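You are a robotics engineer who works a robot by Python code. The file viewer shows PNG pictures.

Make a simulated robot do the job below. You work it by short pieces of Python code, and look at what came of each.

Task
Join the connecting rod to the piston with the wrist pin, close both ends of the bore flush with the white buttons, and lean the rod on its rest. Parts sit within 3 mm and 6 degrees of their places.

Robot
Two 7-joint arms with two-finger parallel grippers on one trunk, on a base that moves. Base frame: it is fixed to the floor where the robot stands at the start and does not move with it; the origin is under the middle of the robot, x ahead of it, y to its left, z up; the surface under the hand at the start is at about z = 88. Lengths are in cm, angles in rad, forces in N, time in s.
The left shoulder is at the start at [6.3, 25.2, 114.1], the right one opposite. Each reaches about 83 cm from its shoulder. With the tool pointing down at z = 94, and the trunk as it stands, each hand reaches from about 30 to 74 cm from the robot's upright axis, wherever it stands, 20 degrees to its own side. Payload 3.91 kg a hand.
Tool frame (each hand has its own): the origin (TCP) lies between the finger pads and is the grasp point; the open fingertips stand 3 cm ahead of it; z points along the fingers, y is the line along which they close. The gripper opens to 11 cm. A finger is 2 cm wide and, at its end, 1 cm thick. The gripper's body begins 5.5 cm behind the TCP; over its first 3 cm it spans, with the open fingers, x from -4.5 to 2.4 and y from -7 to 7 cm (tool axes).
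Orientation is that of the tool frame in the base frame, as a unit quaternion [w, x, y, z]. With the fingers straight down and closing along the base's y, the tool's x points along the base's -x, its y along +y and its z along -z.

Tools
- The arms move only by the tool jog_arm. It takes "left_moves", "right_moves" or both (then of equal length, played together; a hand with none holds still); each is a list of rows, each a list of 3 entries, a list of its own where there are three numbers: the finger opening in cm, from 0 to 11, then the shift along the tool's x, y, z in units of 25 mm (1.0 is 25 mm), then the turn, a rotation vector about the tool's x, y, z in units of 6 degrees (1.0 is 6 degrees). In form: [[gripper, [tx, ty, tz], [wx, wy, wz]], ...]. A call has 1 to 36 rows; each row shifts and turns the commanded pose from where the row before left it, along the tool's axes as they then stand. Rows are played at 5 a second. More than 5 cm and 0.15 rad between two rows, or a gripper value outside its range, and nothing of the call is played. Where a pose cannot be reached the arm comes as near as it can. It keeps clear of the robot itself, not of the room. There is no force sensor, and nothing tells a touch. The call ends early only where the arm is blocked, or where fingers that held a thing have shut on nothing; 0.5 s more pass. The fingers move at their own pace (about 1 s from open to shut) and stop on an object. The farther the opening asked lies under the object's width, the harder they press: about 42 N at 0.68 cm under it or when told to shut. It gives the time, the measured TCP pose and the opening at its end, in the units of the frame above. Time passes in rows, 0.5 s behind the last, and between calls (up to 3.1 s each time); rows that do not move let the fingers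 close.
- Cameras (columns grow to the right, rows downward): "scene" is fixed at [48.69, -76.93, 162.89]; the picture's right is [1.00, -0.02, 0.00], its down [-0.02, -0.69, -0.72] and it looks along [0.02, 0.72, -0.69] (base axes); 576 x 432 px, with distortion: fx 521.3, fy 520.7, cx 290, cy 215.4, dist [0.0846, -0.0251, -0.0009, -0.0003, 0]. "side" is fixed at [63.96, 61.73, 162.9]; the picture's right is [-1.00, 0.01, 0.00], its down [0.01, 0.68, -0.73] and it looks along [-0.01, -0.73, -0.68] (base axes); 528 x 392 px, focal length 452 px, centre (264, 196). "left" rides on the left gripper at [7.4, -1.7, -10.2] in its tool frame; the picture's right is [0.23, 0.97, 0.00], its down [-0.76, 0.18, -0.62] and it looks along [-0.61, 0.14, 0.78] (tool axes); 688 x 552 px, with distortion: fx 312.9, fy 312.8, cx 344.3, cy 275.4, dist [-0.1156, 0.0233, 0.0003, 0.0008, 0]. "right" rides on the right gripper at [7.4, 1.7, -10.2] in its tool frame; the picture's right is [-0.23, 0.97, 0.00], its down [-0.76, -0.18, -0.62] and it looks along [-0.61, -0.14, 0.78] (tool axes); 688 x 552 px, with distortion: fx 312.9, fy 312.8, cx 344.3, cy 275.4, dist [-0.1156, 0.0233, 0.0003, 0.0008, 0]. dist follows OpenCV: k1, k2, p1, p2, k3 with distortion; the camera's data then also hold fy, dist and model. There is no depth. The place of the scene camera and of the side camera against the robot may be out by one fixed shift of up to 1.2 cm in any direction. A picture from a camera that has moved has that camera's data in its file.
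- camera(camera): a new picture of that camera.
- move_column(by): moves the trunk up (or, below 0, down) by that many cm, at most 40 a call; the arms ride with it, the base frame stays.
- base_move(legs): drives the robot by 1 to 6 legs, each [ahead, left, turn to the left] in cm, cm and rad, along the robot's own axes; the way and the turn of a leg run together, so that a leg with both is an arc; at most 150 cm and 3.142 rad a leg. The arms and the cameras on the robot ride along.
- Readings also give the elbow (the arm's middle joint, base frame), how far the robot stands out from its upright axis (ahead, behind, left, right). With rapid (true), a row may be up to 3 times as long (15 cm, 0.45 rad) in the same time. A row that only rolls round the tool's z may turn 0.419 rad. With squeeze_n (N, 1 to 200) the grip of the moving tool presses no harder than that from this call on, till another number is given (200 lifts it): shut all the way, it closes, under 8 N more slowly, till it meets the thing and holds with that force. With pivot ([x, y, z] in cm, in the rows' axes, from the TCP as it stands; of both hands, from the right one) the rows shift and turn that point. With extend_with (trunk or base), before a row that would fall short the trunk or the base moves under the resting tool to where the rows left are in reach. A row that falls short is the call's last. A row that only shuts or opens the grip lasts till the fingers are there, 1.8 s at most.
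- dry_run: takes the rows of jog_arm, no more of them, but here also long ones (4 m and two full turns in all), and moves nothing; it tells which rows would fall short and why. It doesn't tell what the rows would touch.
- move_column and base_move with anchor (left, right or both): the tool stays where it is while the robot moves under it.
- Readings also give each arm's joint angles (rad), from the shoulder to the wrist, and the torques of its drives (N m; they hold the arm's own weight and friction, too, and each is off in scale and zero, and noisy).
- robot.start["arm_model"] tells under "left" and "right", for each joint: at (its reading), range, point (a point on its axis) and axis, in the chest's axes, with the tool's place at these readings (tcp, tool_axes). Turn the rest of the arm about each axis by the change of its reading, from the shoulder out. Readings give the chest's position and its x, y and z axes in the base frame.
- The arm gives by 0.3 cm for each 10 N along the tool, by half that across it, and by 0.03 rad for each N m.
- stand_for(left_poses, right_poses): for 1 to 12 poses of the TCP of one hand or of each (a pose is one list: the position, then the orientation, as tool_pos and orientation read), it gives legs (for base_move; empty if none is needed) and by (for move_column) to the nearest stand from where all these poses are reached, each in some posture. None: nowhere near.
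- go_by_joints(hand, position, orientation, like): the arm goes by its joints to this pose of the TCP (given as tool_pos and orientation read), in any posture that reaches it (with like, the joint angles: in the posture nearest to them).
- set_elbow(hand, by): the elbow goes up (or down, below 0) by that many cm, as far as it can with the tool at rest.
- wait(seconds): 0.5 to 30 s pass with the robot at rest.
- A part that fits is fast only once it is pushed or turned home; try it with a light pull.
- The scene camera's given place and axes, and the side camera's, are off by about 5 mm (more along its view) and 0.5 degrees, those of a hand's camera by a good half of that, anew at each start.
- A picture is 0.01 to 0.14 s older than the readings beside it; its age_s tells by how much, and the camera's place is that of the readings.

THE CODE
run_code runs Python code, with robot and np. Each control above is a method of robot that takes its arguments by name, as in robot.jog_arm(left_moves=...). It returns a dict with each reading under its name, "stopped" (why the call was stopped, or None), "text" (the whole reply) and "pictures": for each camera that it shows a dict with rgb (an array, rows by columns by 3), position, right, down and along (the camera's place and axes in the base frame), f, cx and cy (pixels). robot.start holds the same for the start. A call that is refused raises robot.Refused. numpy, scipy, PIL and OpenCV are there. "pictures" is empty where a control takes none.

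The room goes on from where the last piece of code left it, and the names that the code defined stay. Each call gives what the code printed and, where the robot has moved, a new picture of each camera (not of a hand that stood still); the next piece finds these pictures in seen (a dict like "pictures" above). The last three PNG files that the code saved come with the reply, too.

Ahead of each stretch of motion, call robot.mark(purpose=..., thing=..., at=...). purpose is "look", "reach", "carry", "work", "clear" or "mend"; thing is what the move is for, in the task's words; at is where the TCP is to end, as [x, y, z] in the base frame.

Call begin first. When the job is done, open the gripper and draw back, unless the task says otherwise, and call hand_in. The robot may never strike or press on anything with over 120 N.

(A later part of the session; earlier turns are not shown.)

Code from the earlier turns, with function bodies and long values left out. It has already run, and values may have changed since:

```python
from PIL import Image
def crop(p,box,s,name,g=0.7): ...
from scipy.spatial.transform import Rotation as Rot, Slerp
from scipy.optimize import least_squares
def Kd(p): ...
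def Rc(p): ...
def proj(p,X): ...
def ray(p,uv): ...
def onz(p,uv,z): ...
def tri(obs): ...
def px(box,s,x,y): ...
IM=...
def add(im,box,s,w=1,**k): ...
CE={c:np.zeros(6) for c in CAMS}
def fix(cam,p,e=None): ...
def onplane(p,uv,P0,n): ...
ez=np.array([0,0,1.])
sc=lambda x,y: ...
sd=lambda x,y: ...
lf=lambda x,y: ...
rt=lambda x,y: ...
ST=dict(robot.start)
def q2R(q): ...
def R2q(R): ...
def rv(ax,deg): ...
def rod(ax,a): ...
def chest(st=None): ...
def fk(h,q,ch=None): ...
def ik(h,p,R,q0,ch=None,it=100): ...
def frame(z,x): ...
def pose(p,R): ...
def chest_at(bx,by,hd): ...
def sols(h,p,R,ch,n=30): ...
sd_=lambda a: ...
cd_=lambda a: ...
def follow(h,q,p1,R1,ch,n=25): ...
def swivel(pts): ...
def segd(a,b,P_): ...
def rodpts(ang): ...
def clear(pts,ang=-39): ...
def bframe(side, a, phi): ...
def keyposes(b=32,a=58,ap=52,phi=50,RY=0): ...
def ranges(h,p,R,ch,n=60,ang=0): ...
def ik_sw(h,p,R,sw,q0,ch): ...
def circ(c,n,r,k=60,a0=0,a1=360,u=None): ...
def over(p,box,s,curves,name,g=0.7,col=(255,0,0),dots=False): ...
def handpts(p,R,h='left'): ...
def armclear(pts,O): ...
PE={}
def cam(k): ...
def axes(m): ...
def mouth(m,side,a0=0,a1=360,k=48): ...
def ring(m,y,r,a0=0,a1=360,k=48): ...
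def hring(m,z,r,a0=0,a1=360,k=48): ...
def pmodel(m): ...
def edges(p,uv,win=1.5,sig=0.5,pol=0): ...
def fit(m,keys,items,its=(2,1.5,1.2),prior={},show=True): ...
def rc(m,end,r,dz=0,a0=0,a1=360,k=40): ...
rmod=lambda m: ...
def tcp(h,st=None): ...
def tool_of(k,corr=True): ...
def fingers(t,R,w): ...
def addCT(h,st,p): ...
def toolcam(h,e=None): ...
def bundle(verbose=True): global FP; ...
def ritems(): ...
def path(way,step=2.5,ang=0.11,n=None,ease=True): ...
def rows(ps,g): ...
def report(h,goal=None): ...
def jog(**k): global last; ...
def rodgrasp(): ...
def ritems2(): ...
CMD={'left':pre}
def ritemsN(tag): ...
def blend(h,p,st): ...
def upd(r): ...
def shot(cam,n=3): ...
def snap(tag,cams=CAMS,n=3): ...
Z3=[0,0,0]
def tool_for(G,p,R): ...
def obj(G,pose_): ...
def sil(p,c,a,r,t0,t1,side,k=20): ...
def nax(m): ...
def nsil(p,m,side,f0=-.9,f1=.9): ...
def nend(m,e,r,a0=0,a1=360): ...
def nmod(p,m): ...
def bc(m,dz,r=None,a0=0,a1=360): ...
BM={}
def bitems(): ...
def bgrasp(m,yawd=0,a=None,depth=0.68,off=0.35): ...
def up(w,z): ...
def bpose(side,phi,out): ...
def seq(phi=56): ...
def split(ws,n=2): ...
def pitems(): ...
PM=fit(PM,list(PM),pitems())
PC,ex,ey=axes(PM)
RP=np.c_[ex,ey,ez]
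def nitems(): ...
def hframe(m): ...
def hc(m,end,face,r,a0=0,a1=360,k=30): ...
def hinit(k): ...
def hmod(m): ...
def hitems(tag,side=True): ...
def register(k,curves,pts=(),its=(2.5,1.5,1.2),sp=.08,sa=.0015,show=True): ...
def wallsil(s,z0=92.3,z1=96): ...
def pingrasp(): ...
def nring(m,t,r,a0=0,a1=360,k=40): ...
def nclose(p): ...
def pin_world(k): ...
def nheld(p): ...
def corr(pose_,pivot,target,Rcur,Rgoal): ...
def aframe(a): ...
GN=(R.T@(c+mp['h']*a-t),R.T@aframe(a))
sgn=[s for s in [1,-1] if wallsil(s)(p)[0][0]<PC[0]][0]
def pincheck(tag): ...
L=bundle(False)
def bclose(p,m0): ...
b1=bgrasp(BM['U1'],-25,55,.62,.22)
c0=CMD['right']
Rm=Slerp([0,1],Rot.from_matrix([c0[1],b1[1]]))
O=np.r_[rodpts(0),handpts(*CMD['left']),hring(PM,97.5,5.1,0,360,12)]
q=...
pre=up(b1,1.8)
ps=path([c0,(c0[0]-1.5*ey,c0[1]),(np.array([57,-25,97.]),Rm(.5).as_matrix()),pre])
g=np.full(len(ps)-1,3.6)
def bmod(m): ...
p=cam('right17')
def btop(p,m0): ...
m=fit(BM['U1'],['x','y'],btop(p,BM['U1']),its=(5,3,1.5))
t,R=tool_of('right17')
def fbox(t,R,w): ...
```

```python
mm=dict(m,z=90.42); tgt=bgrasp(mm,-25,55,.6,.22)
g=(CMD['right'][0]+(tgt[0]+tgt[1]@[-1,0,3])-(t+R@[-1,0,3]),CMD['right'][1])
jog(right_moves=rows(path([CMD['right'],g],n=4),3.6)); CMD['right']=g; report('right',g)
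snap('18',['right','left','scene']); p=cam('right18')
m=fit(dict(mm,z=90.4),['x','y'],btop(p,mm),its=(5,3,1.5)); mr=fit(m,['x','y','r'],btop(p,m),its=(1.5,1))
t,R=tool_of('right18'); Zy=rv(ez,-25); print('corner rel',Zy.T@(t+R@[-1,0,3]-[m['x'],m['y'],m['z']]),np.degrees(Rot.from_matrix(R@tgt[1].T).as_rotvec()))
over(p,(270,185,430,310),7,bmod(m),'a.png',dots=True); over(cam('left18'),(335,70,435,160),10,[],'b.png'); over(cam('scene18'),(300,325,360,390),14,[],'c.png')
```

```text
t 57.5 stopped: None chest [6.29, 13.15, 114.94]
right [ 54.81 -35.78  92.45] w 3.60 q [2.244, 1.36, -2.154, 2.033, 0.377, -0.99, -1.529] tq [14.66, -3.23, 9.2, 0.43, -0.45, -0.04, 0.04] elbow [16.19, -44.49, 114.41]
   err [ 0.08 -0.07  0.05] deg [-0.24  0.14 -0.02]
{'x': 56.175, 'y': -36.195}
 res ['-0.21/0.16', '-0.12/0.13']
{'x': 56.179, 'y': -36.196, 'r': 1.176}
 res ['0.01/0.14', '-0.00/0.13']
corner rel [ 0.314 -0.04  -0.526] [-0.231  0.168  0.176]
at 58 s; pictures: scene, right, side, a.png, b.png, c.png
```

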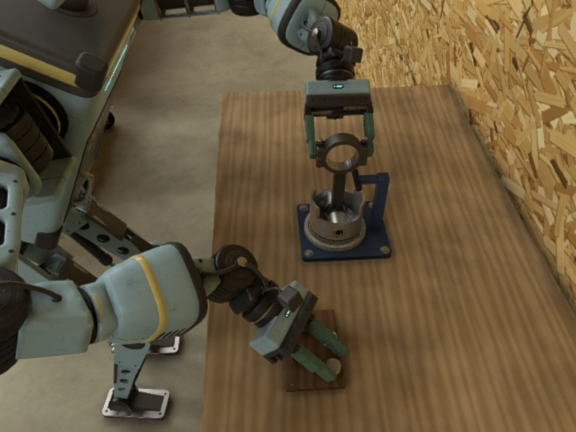

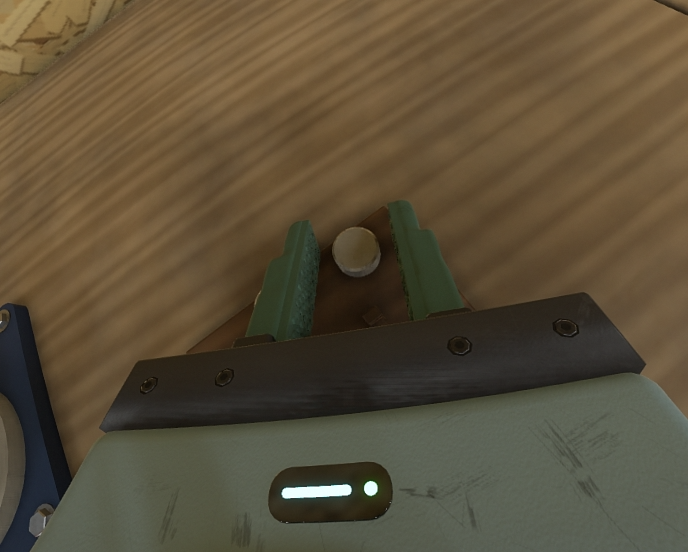

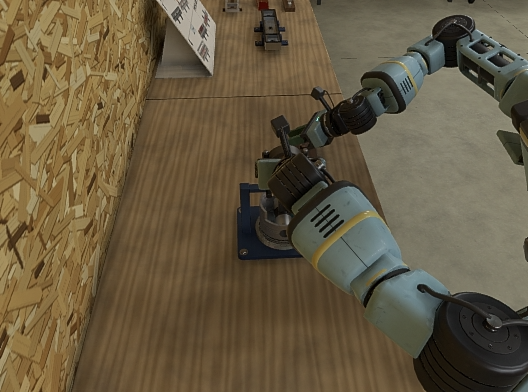

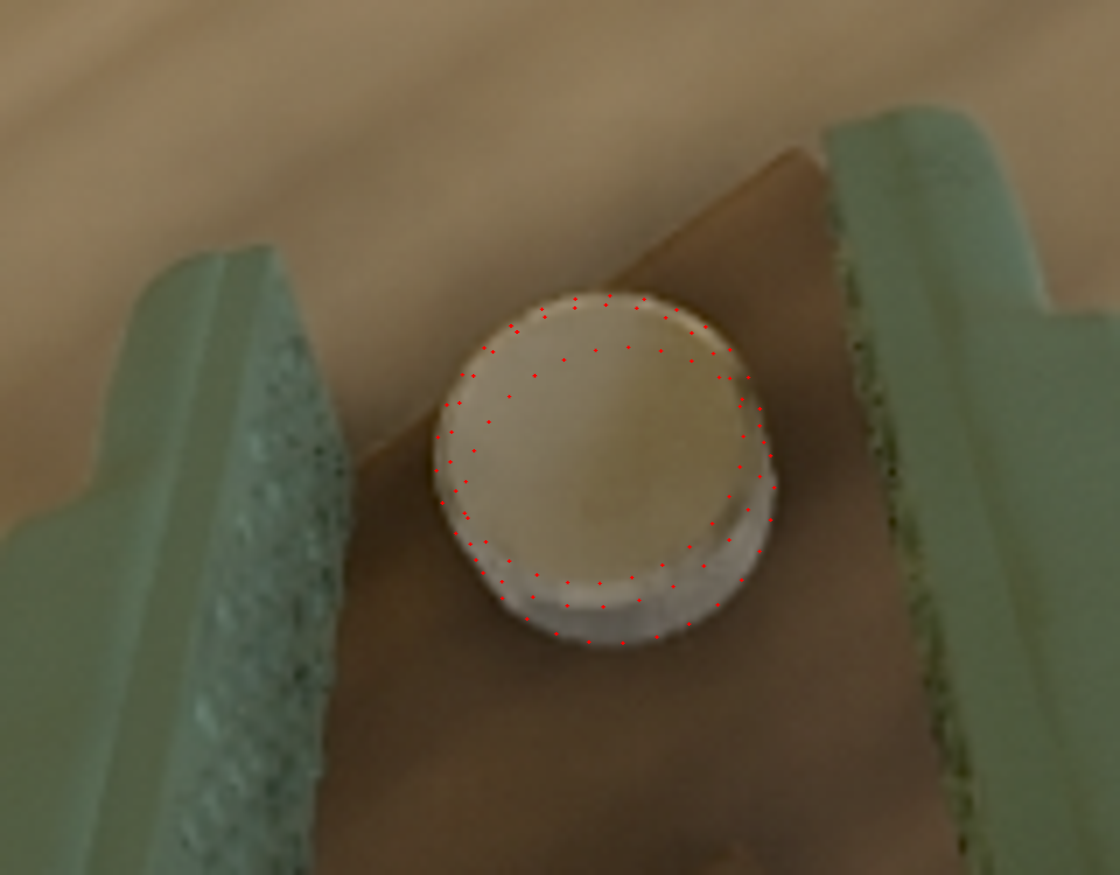

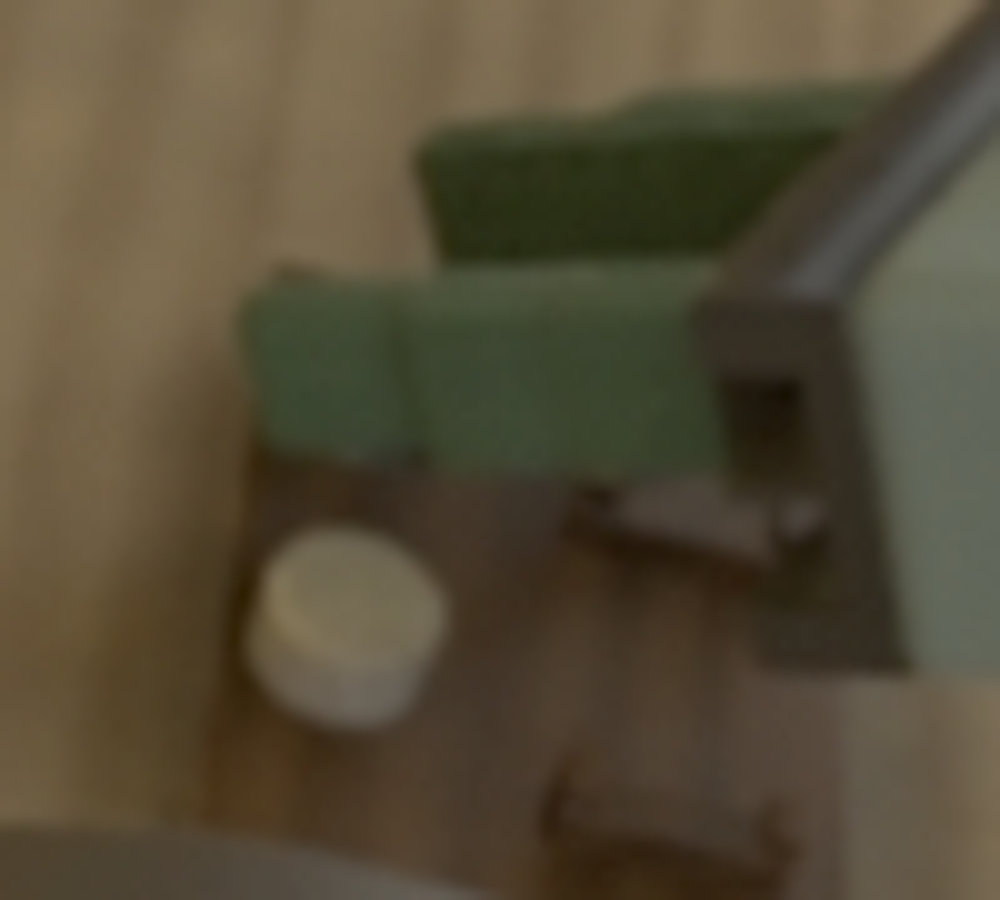

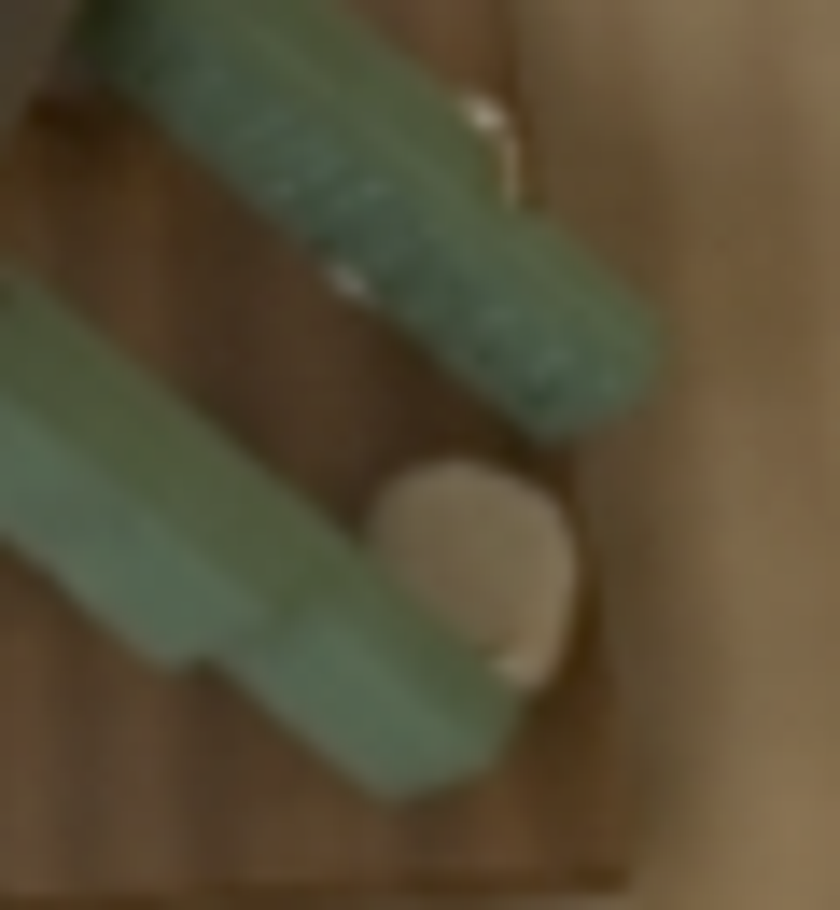

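```python
g=(CMD['right'][0]+Zy@[-.08,.03,-.06],CMD['right'][1])
jog(right_moves=rows([CMD['right'],g],3.0)+[[0,Z3,Z3]]); CMD['right']=g; report('right',g)
snap('19',['right']); p=cam('right19'); m19=fit(dict(m,r=1.172),['x','y'],btop(p,m),its=(3,1.5)); t,R=tool_of('right19')
print('corner rel',Zy.T@(t+R@[-1,0,3]-[m19['x'],m19['y'],m19['z']]))
if 2.0<ST['right_gripper_width']<2.5:
    robot.mark(purpose='carry',thing='first white button',at=[59.3,-13.5,95])
    g=(g[0]+[0,.3,1.6],g[1]); jog(right_moves=rows(path([CMD['right'],g],n=2),0)); CMD['right']=g; report('right',g)
snap('20',['right','scene','left'])
Image.fromarray(np.hstack([over(cam('right'+k),(305,195,410,300),7,[],None) for k in ['19','20']])).save('a.png')
```

```text
t 58.2 stopped: None chest [6.27, 13.15, 114.94]
right [ 54.62 -35.68  92.54] w 2.15 q [2.243, 1.36, -2.154, 2.037, 0.374, -0.993, -1.524] tq [12.96, -3.25, 8.19, 1.28, -0.29, 0.0, 0.09] elbow [16.19, -44.49, 114.41]
   err [-0.06 -0.03  0.2 ] deg [-0.19  0.13 -0.12]
{'x': 56.169, 'y': -36.348}
 res ['-0.12/0.55', '-0.07/0.39']
corner rel [ 0.211  0.008 -0.497]
t 59.1 stopped: None chest [6.29, 13.14, 114.94]
right [ 54.83 -35.35  93.89] w 2.15 q [2.269, 1.368, -2.133, 2.054, 0.421, -1.016, -1.569] tq [15.33, -2.84, 9.65, 0.36, -0.43, 0.03, -0.01] elbow [16.27, -44.5, 114.73]
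   err [ 0.15  0.   -0.05] deg [-0.16  0.28  0.14]
at 59 s; pictures: scene, right, side, a.png
```

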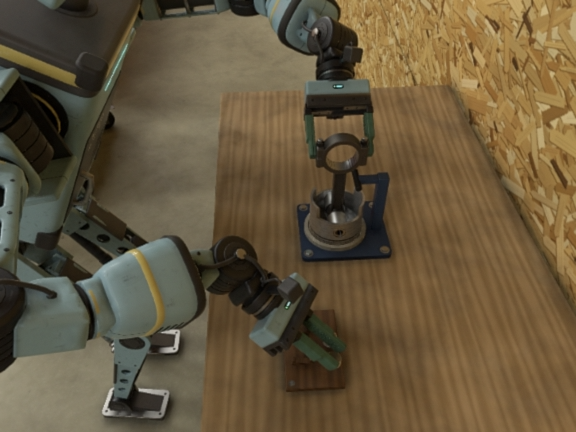

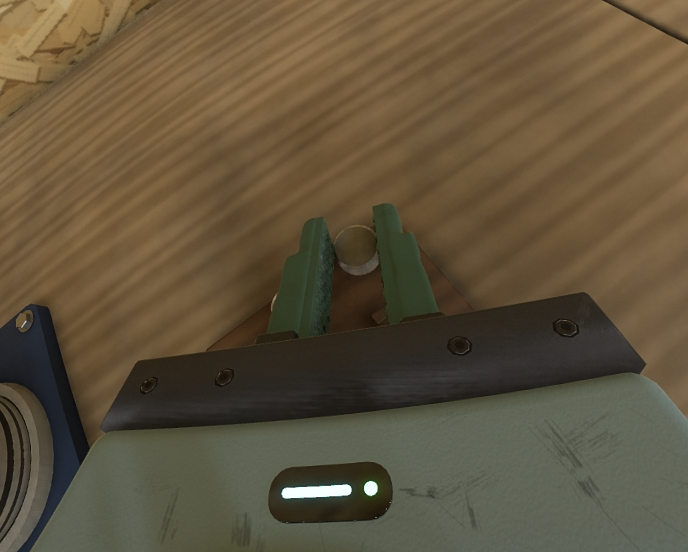

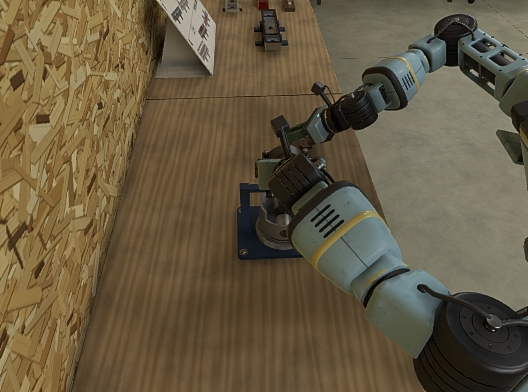

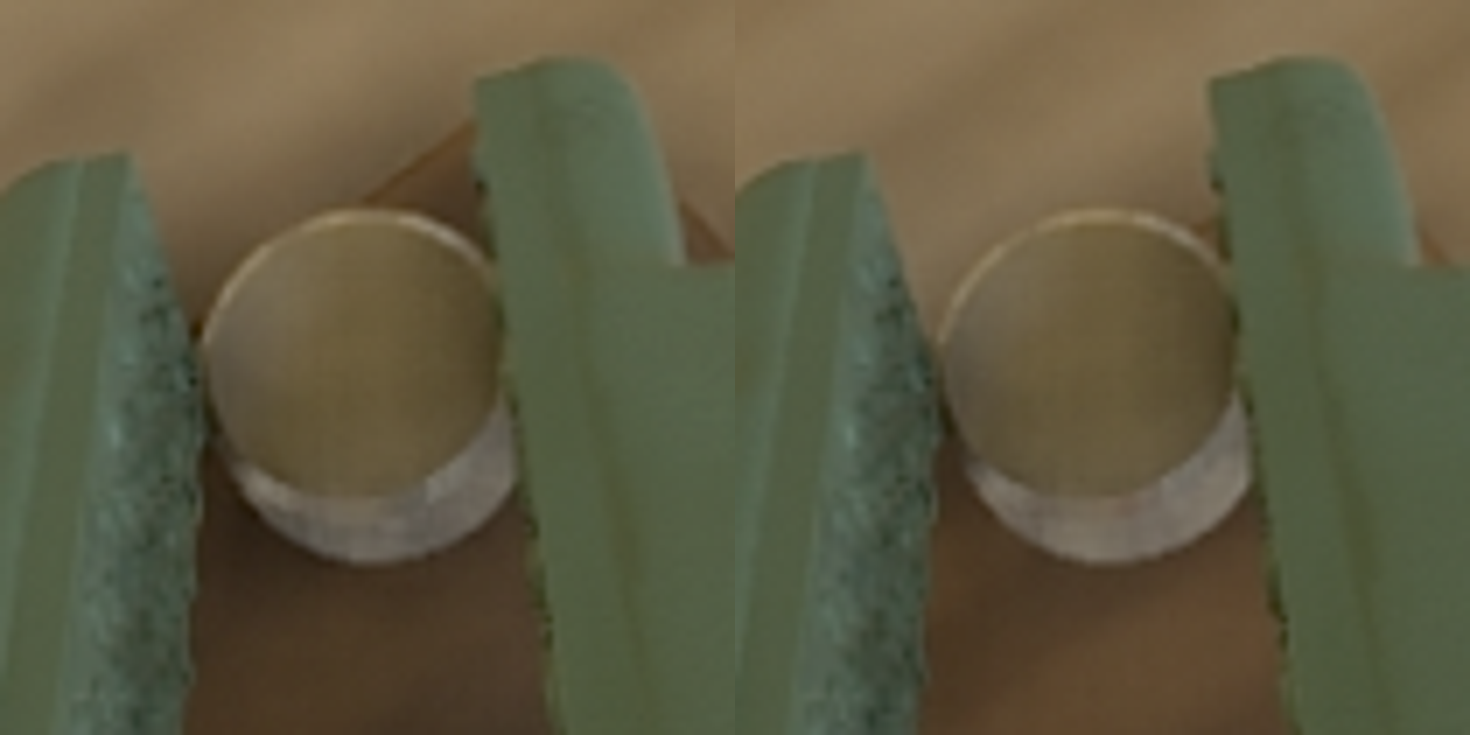

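```python
# button in the tool frame: top centre (x,y,z), axis (outward, toward the camera) by angles a (from -z toward +x) and b
def gax(m): return np.array([m['x'],m['y'],m['z']]),np.array([sd_(m['a'])*cd_(m['b']),sd_(m['b']),-cd_(m['a'])*cd_(m['b'])])
def gc(m,d,r,a0=0,a1=360,k=30):
    c,n=gax(m); return circ(c-d*n,n,r,k,a0,a1,u=np.array([0,0,1.]))
def gitems(k):
    p=toolcam('right'); p['rgb']=IM[k][1]['rgb']
    return [(p,lambda m:gc(m,m['ch'],m['r'],-60,45),0),(p,lambda m:gc(m,m['h']-m['ch'],m['r'],125,235)),(p,lambda m:gc(m,0,m['r']-m['ch'],120,230)),(p,lambda m:gc(m,0,m['r']-m['ch'],-60,45))]
def gfrom(m,k):
    t,R=tool_of(k); c=R.T@(np.array([m['x'],m['y'],m['z']])-t); n=R.T@ez
    return dict(m,x=c[0],y=c[1],z=c[2],a=np.degrees(np.arctan2(n[0],-n[2])),b=np.degrees(np.arcsin(n[1])))
G18=gfrom(dict(m,r=1.174,z=90.42),'right18'); print(G18)
G18f=fit(G18,['x','y','a','h','ch'],gitems('right18')[:3],its=(1,.7))
G0=dict(G18f); c,n=gax(G0); c=c+.03*n+.08*np.array([cd_(55),0,sd_(55)]); G0.update(x=c[0],y=0,z=c[2])
def gfit(G0,k,show=True):
    c0,n0=gax(G0); u=np.cross([0,1,0],n0); u=u if u[2]>0 else -u
    def full(m):
        c=c0+m['u']*u+m['v']*np.array([0,1,0]); return dict(G0,x=c[0],y=c[1],z=c[2],a=m['a'],b=m['b'])
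    its=[(it[0],lambda m,f=it[1]:f(full(m))) for it in gitems(k)[1:]]
    return full(fit(dict(u=0,v=0,a=G0['a'],b=G0['b']),['u','v','a','b'],its,its=(1.5,1,.7),prior={'b':(G0['b'],1)},show=show))
GB=gfit(G0,'right20')
it=gitems('right20'); over(it[0][0],(320,210,395,290),12,[f[1](GB) for f in it],'a.png',dots=True)
def bgoal(G,side,phi,gap):
    c,n=gax(G); yv=np.array([0,1.,0]); yv=yv-n*(n@yv); yv/=np.linalg.norm(yv)
    A=np.c_[n,yv,np.cross(n,yv)]; yw=bframe(side,55,phi)[:,1]; R=np.c_[side*ey,yw,np.cross(side*ey,yw)]@A.T
    return PC+side*(PM['R']+gap+G['h'])*ey-R@c,R
goal=bgoal(GB,-1,0,1.6); c0=CMD['right']; Rm=Slerp([0,1],Rot.from_matrix([c0[1],goal[1]]))
ps=path([c0,(np.array([57,-26,97.]),Rm(.5).as_matrix()),goal]); print(len(ps),robot.dry_run(right_moves=rows(ps,0))['text'])
```

```text
{'x': np.float64(-0.7334357144876275), 'y': np.float64(-0.03853603872808434), 'z': np.float64(2.429352682754505), 'r': 1.174, 'h': 1.215397093564825, 'ch': 0.13, 'a': np.float64(54.94464555434208), 'b': np.float64(0.2802338319073573)}
{'x': -0.738, 'y': -0.035, 'a': 54.463, 'h': 1.253, 'ch': 0.135}
 res ['-0.01/0.10', '-0.02/0.14', '-0.00/0.19']
{'u': 0.0, 'v': 0.023, 'a': 54.983, 'b': -0.209}
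 res ['0.06/0.08', '0.01/0.14', '0.09/0.13']
22 every row is in reach
at 59 s; pictures: scene, side, a.png
```

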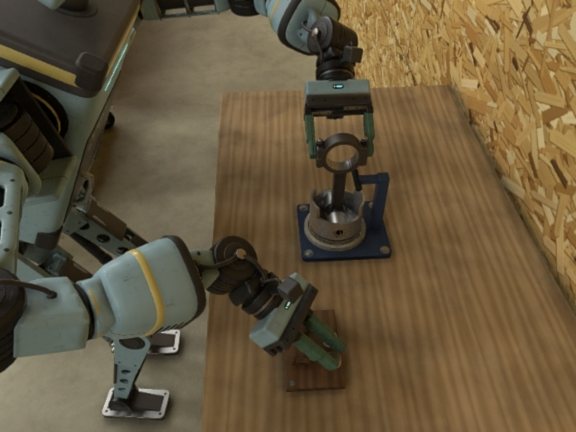

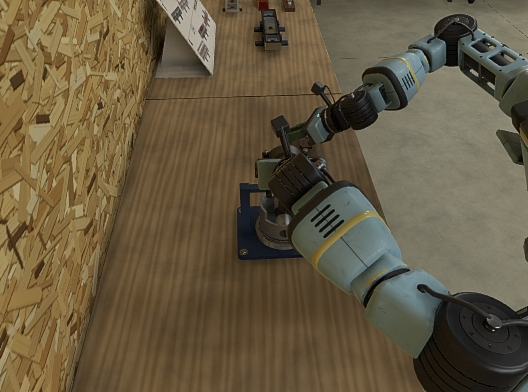

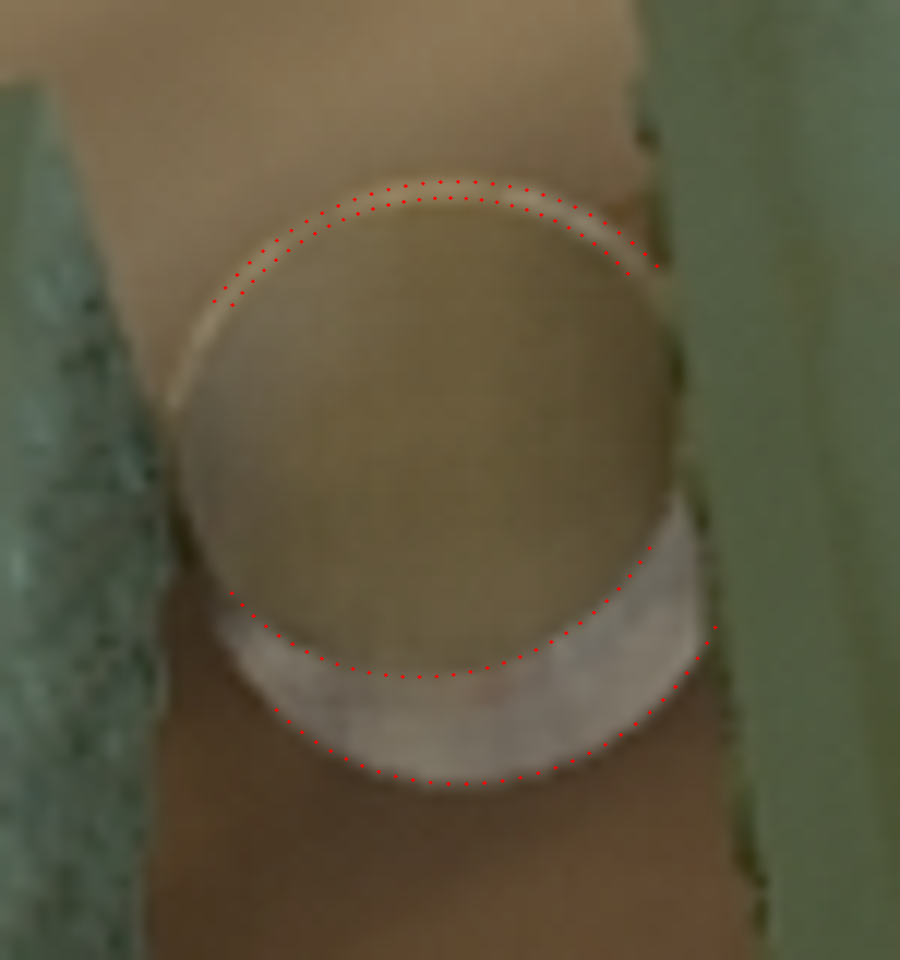

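```python
goal=bgoal(GB,-1,0,2.0); ps=path([c0,(np.array([57,-26,97.]),Rm(.5).as_matrix()),goal])
robot.mark(purpose='carry',thing='first white button',at=bgoal(GB,-1,0,-.7)[0].tolist())
jog(right_moves=rows(ps,0)); CMD['right']=goal; report('right',goal); report('left',CMD['left'])
snap('21',['right','left']); GB=gfit(GB,'right21')
def brel(G,k,side):
    t,R=tool_of(k); c,n=gax(G); f=t+R@(c-G['h']*n); nn=R@n
    print('front rel',RP.T@(f-PC),'axis err deg',np.degrees(RP.T@nn)[[0,2]],'corner',RP.T@(t+R@[-.98,0,3]-PC)); return f,nn
brel(GB,'right21',-1)
over(cam('right21'),(285,190,445,335),7,[mouth(PM,-1),(ring(PM,-4.74,.72),(0,255,0))],'a.png',dots=True)
```

```text
t 63.7 stopped: None chest [6.36, 13.19, 115.04]
right [ 59.43 -16.47  94.66] w 2.15 q [2.065, 0.867, -1.751, 1.292, 2.238, -1.253, -1.363] tq [25.63, 0.36, 9.36, -0.55, 0.34, 0.14, 0.12] elbow [30.77, -36.09, 114.33]
   err [-0.02  0.02 -0.09] deg [ 0.06 -0.06  0.05]
left [ 58.79  -3.88 108.63] w 8.78 q [2.161, 0.122, -1.641, 1.213, -0.84, 0.668, -0.712] tq [21.24, 0.75, 9.77, -0.6, 1.01, -1.74, 0.03] elbow [41.89, 38.71, 118.56]
   err [-0.14  0.04 -0.03] deg [ 0.04  0.05 -0.09]
{'u': 0.009, 'v': 0.0, 'a': 54.893, 'b': 0.018}
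 res ['-0.06/0.16', '-0.03/0.11', '-0.10/0.15']
front rel [-0.016 -6.914 -0.059] axis err deg [-0.08   0.091] corner [ 0.007 -7.612 -0.296]
at 64 s; pictures: scene, right, side, a.png
```

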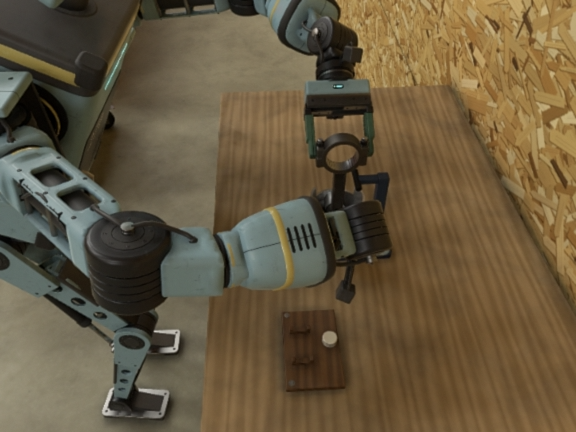

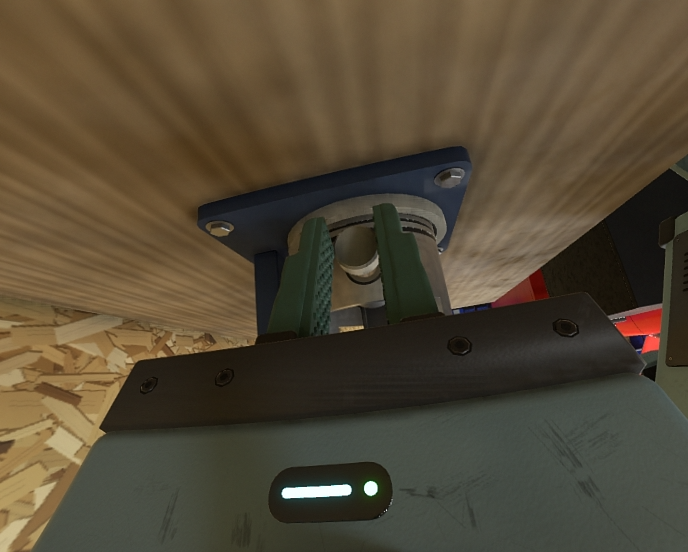

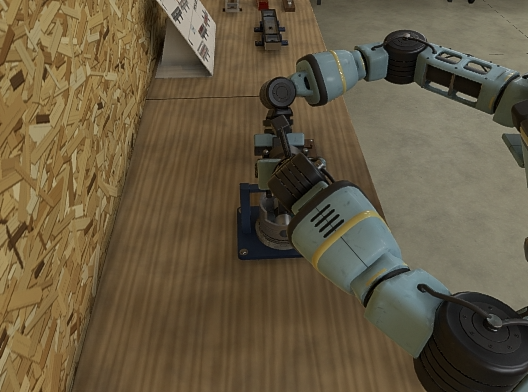

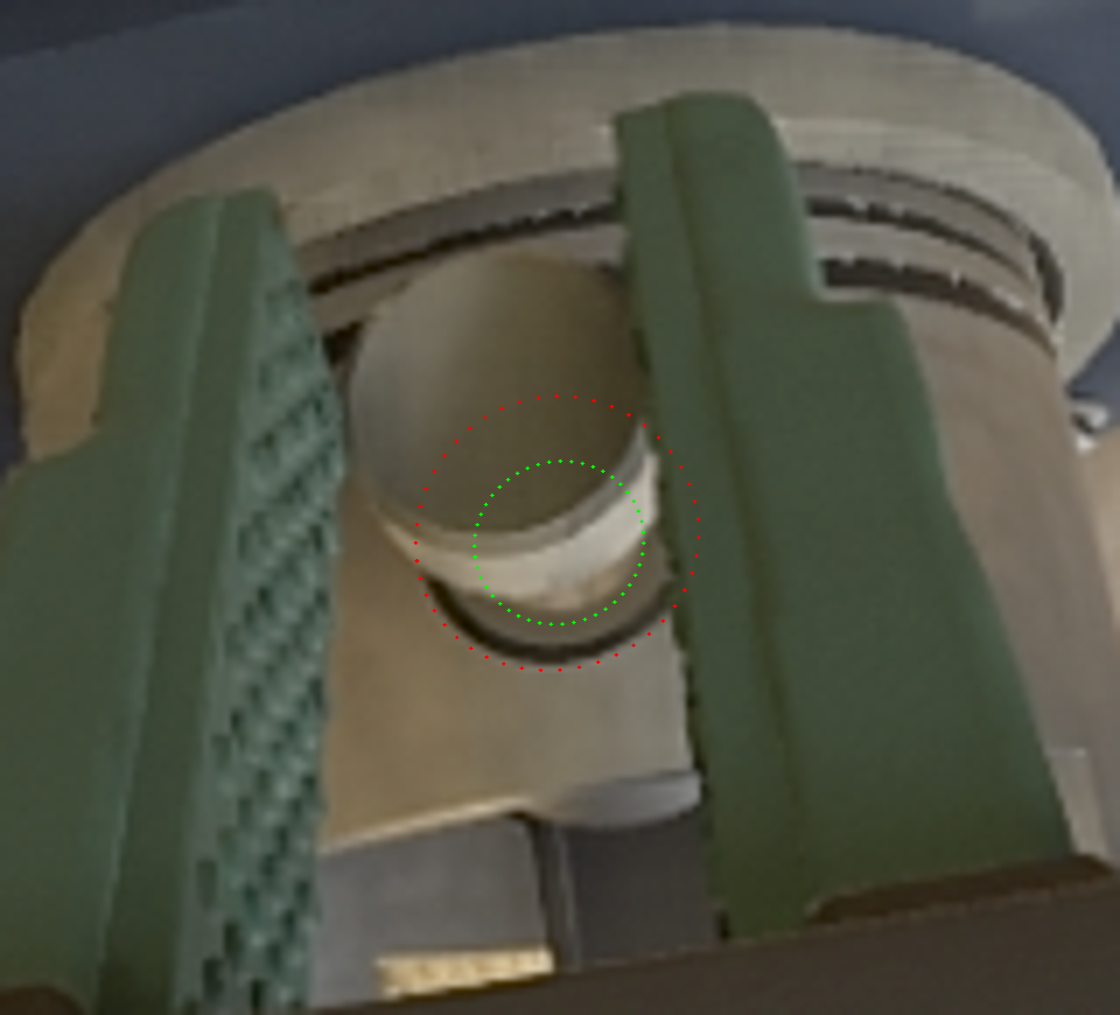

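```python
def jointfit(m,keys,views,extra=None,its=(2.5,1.5,1.0),sp=.09,sa=.0012,prior={}):
    m=dict(m); ks=list(views); v=np.r_[[m[k] for k in keys],np.concatenate([PE.get(k,np.zeros(6)) for k in ks])]; n=len(keys)
    def unpack(v):
        mm=dict(m); mm.update(zip(keys,[float(x) for x in v[:n]])); return mm,{k:fix(*IM[k],CE[IM[k][0]]+v[n+6*i:n+6*i+6]) for i,k in enumerate(ks)}
    for win in its:
        mm,cs=unpack(v); E={k:[edges(cs[k],proj(cs[k],f(mm,cs[k])),win) for f in views[k]] for k in ks}
        def res(v,sep=False):
            mm,cs=unpack(v); r={k:[((proj(cs[k],f(mm,cs[k]))-e)*nn).sum(1)*w for f,(e,nn,w) in zip(views[k],E[k])] for k in ks}
            if sep: return r
            o=[x*np.sqrt(6/len(x)) for k in ks for x in r[k]]+[(v[n:].reshape(-1,6)/np.array([sp]*3+[sa]*3)*.3).ravel(),np.array([(mm[k]-a)/s*.3 for k,(a,s) in prior.items()])]
            if extra: o.append(extra(mm,cs))
            return np.concatenate(o)
        v=least_squares(res,v,loss='soft_l1',f_scale=.3,x_scale='jac',max_nfev=25).x
    mm,cs=unpack(v); r=res(v,True)
    for i,k in enumerate(ks):
        PE[k]=v[n+6*i:n+6*i+6]; print(k,(Rc(IM[k][1])@PE[k][:3]).round(2),' '.join('%.2f/%.2f'%(x.mean(),x.std()) for x in r[k]))
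    print({k:round(mm[k],3) for k in keys}); return mm
SM=dict(PM,Rn=5.75,zn=89.1,zw=89.15,rw=.88,Ax=L['A'][0],Ay=L['A'][1],Dx=L['D'][0],Dy=L['D'][1],zt=90.1)
W=lambda b,a0=175,a1=365:(lambda m,p:circ([m[b+'x'],m[b+'y'],m['zw']],ez,m['rw'],20,a0,a1))
MO=lambda s,a0,a1:(lambda m,p:mouth(m,s,a0,a1,24))
WS=lambda s,z0=92.5,z1=95.5:(lambda m,p:sil(p,np.array([m['x'],m['y'],0]),ez,m['R'],z0,z1,s,12))
NR=lambda a0,a1:(lambda m,p:hring(m,m['zn'],m['Rn'],a0,a1,24))
RI=lambda a0,a1:(lambda m,p:hring(m,m['low'],m['R']-m['wall'],a0,a1,12))
BO=lambda m,p:ring(m,-m['g'],m['ro'],68,108,12)
views={'right9':[W('A'),MO(-1,0,360),WS(1),WS(-1),NR(190,330),RI(280,315)],
 'right12':[W('A'),W('D'),MO(-1,-10,175),RI(281,296),lambda m,p:ring(m,-m['g'],m['rb'],250,360,16)],
 'right13':[W('A'),W('D'),MO(-1,20,135),WS(sgn),RI(277,292),BO,NR(195,235)],
 'right15':[W('A'),W('D'),WS(sgn),NR(200,330),RI(277,285),BO],
 'right16':[W('A'),W('D'),WS(sgn),NR(200,330)],
 'right21':[W('A'),W('D'),WS(sgn),NR(200,330),MO(-1,30,140),RI(277,288),BO]}
p=cam('right21'); over(p,(185,130,485,335),4,[f(SM,p) for f in views['right21']],'a.png',dots=True)
```

```text
at 64 s; pictures: a.png
```

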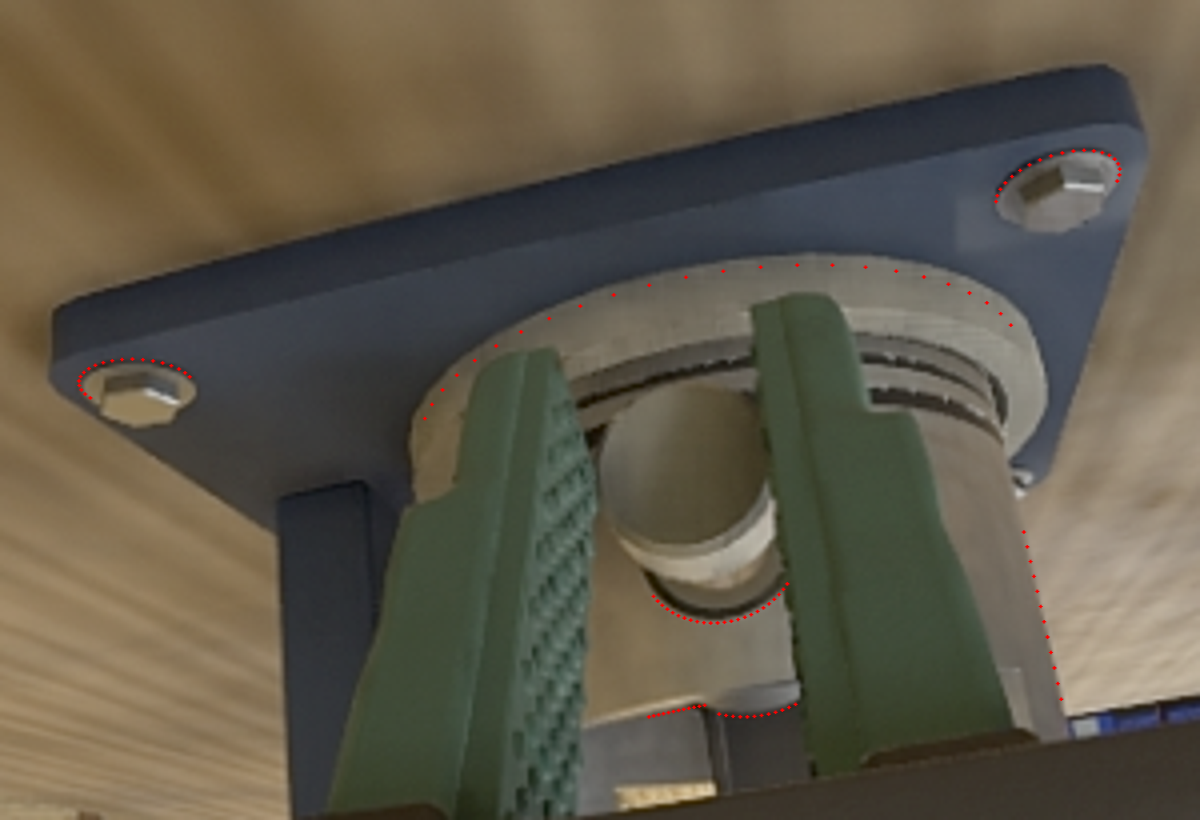

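```python
SM['Rn']=5.92
def extra(m,cs):
    # pin in the bore in picture 15: its axis at the mouth lies on the bore's axis
    p=cs['right15']; tc=toolcam('right'); R=Rc(p)@Rc(tc).T; t=p['position']-R@tc['position']; o,Ro=obj(GN,(t,R)); q=o-4.5*Ro[:,1]
    c,u,v=axes(m); return np.array([(q-c)@u,q[2]-c[2]])/.04*.3
SK=['x','y','z','R','rb','low','ro','Rn','zn','zw','rw','Ax','Ay','Dx','Dy']
SM=jointfit(SM,SK,views,extra,prior={'R':(5.1,.05)})
PM.update({k:SM[k] for k in PM}); PC,ex,ey=axes(PM)
f,nn=brel(GB,'right21',-1)
p=cam('right21'); over(p,(185,130,485,335),4,[f_(SM,p) for f_ in views['right21']],'a.png',dots=True)
```

```text
right9 [ 0.04  0.   -0.05] 0.02/0.12 0.08/0.20 0.04/0.16 -0.11/0.18 -0.12/0.14 0.20/0.14
right12 [ 0.01 -0.01 -0.  ] -0.05/0.15 0.06/0.16 0.02/0.16 0.05/0.10 -0.05/0.27
right13 [-0.13  0.06 -0.06] 0.03/0.13 -0.03/0.20 -0.04/0.14 0.03/0.13 0.04/0.24 0.04/0.09 -0.04/0.12
right15 [ 0.01 -0.02  0.11] -0.01/0.11 -0.06/0.12 -0.01/0.19 0.09/0.11 -0.10/0.14 -0.02/0.08
right16 [-0.03  0.02 -0.  ] 0.02/0.12 -0.01/0.11 -0.02/0.17 -0.03/0.14
right21 [ 0.06 -0.04  0.03] 0.00/0.11 0.02/0.10 0.04/0.19 0.03/0.17 0.03/0.18 -0.00/0.20 -0.01/0.07
{'x': 59.021, 'y': -6.268, 'z': 93.061, 'R': 5.027, 'rb': 1.192, 'low': 95.282, 'ro': 1.91, 'Rn': 5.967, 'zn': 89.088, 'zw': 89.153, 'rw': 0.871, 'Ax': 53.611, 'Ay': -12.661, 'Dx': 67.999, 'Dy': -11.962}
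front rel [ 0.016 -6.912  0.004] axis err deg [-0.118  0.101] corner [ 0.039 -7.61  -0.233]
at 64 s; pictures: a.png
```

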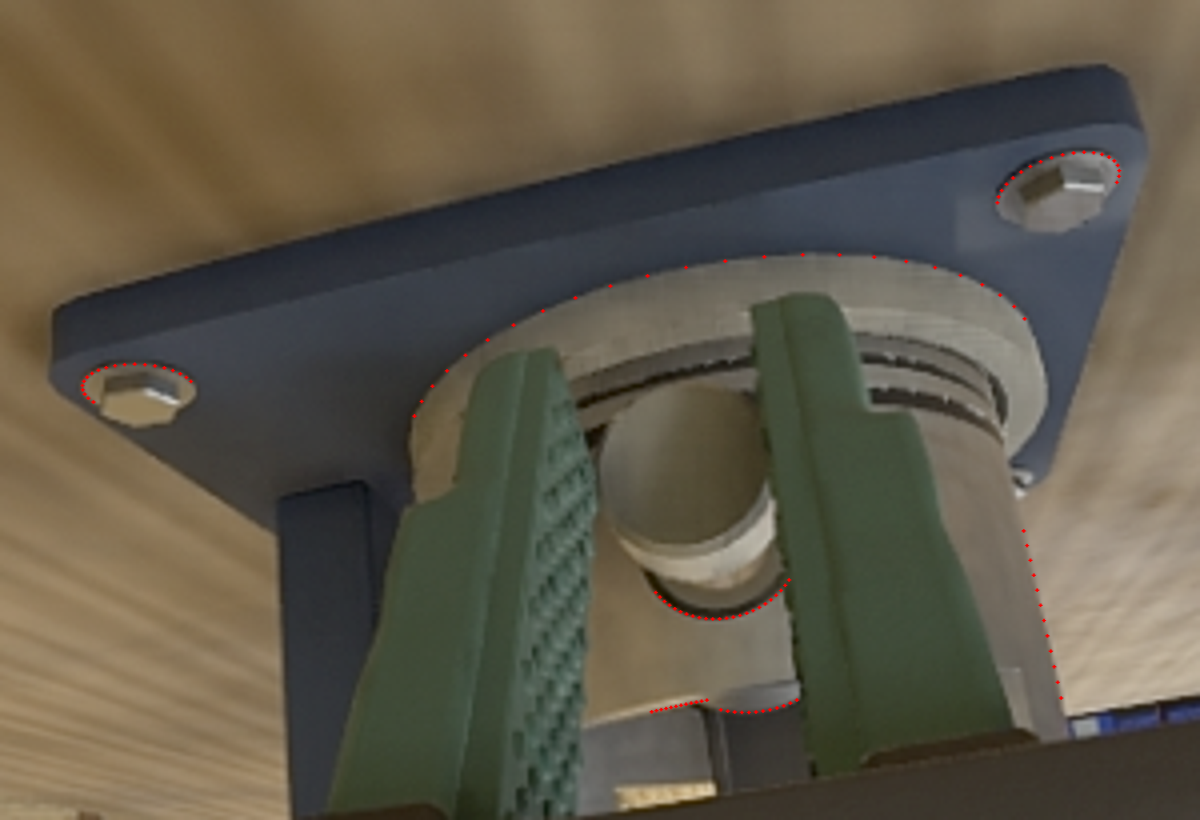

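```python
c0=CMD['right']; g1=(c0[0]+1.6*ey-.015*ex,c0[1]); g2=(g1[0]+1.05*ey,c0[1])
robot.mark(purpose='work',thing='first white button',at=g2[0].tolist())
jog(right_moves=rows(path([c0,g1],n=3,ease=False),0)+rows(path([g1,g2],n=5,ease=False),0)); CMD['right']=g2; report('right',g2); report('left',CMD['left'])
def nearreg(k,more=[]):
    jointfit(SM,[],{k:[W('A'),W('D'),WS(sgn),NR(200,330)]+more},its=(3.5,2,1))
snap('22',['right']); nearreg('right22',[BO]); f,nn=brel(GB,'right22',-1)
it=gitems('right22'); a=over(it[0][0],(315,205,400,295),8,[f_[1](GB) for f_ in it],None,dots=True); b=over(cam('right22'),(315,205,400,295),8,[mouth(PM,-1)],None,dots=True)
Image.fromarray(np.hstack([a,b])).save('a.png')
```

```text
t 65.6 stopped: None chest [6.35, 13.19, 115.04]
right [ 59.44 -13.91  94.78] w 2.15 q [2.061, 0.845, -1.74, 1.34, 2.215, -1.216, -1.3] tq [24.39, -0.82, 9.73, -0.5, 0.55, 0.06, 0.02] elbow [31.13, -35.98, 114.49]
   err [ 0.12 -0.06  0.03] deg [ 0.04 -0.09  0.13]
left [ 58.79  -3.88 108.65] w 8.78 q [2.161, 0.122, -1.641, 1.213, -0.84, 0.668, -0.712] tq [20.73, 0.95, 9.71, -0.91, 1.03, -1.81, 0.07] elbow [41.89, 38.71, 118.56]
   err [-0.14  0.04 -0.01] deg [-0.03 -0.03 -0.05]
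right22 [-0.05 -0.03 -0.02] 0.05/0.13 -0.12/0.14 0.09/0.11 0.07/0.14 0.08/0.14
{}
front rel [-0.03  -4.336  0.049] axis err deg [-0.089  0.249] corner [-0.007 -5.034 -0.186]
at 66 s; pictures: scene, right, side, a.png
```

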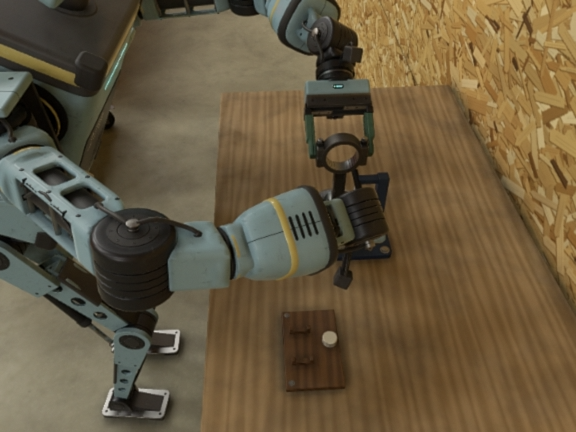

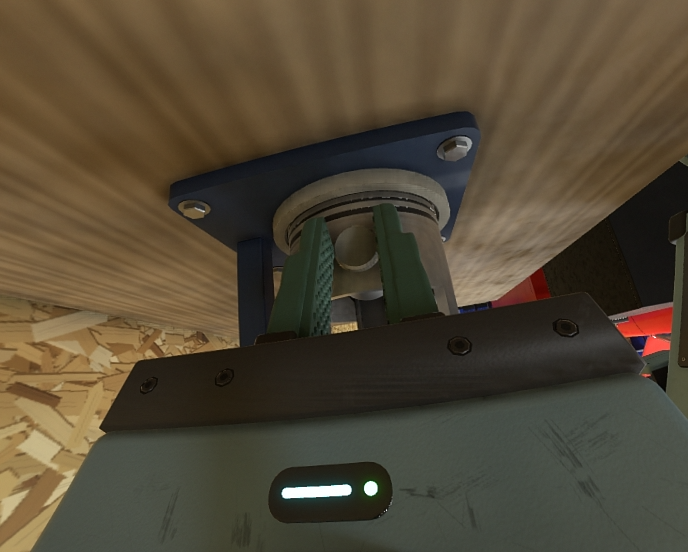

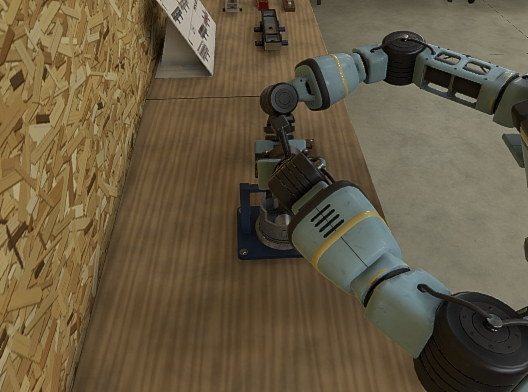

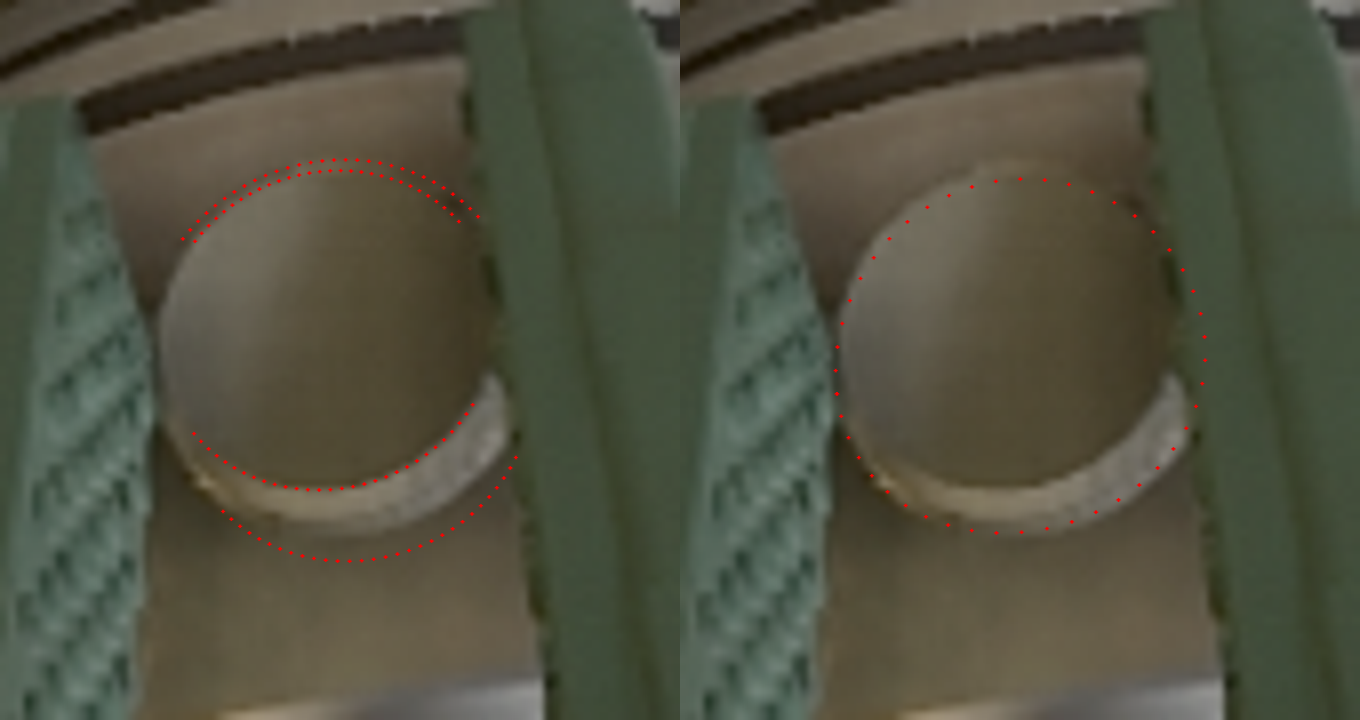

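```python
c0=CMD['right']; R=c0[1]; a=(c0[0]+.14*ey-.02*ez,R); b=(a[0]-1.1*ey+.17*ez,R)
jog(right_moves=rows([c0,a,a,a],[0,0,3.0])+rows(path([a,b],n=2,ease=False),3.0)); CMD['right']=b; report('right',b)
snap('23',['right']); nearreg('right23',[BO]); t,R=tool_of('right23'); e=RP.T@(t+R@[-.98,0,3]-PC); print('edge',e)
p=cam('right23')
def face(m,side,r,a0,a1,d=0):
    n=side*ey+m['tx']*ex+m['tz']*ez; n=n/np.linalg.norm(n); return circ(PC+side*m['y']*ey-d*n+m['dz']*ez,n*-side,r,30,a0,a1,u=ex)
fm=fit(dict(y=5.46,tx=0,tz=0,dz=-.015),['y'],[(p,lambda m:face(m,-1,1.04,20,160))],its=(2,1))
Image.fromarray(np.hstack([over(p,(315,205,400,295),8,[],None),over(p,(315,205,400,295),8,[mouth(PM,-1),(face(fm,-1,1.04,0,360),(0,255,0))],None,dots=True)])).save('a.png')
```

```text
t 67.2 stopped: None chest [6.25, 13.22, 114.88]
right [ 59.23 -14.87  94.82] w 2.98 q [2.086, 0.853, -1.773, 1.326, 2.241, -1.222, -1.326] tq [25.66, 0.06, 9.7, -0.4, 0.33, 0.05, 0.12] elbow [30.87, -35.77, 114.82]
   err [-0.14 -0.07 -0.08] deg [-0.02 -0.14  0.03]
right23 [ 0.05 -0.02  0.01] 0.04/0.15 -0.08/0.12 0.10/0.20 0.08/0.11 0.09/0.16
{}
edge [-0.018 -5.996 -0.072]
{'y': 5.498}
 res ['0.03/0.20']
at 67 s; pictures: scene, right, side, a.png
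```

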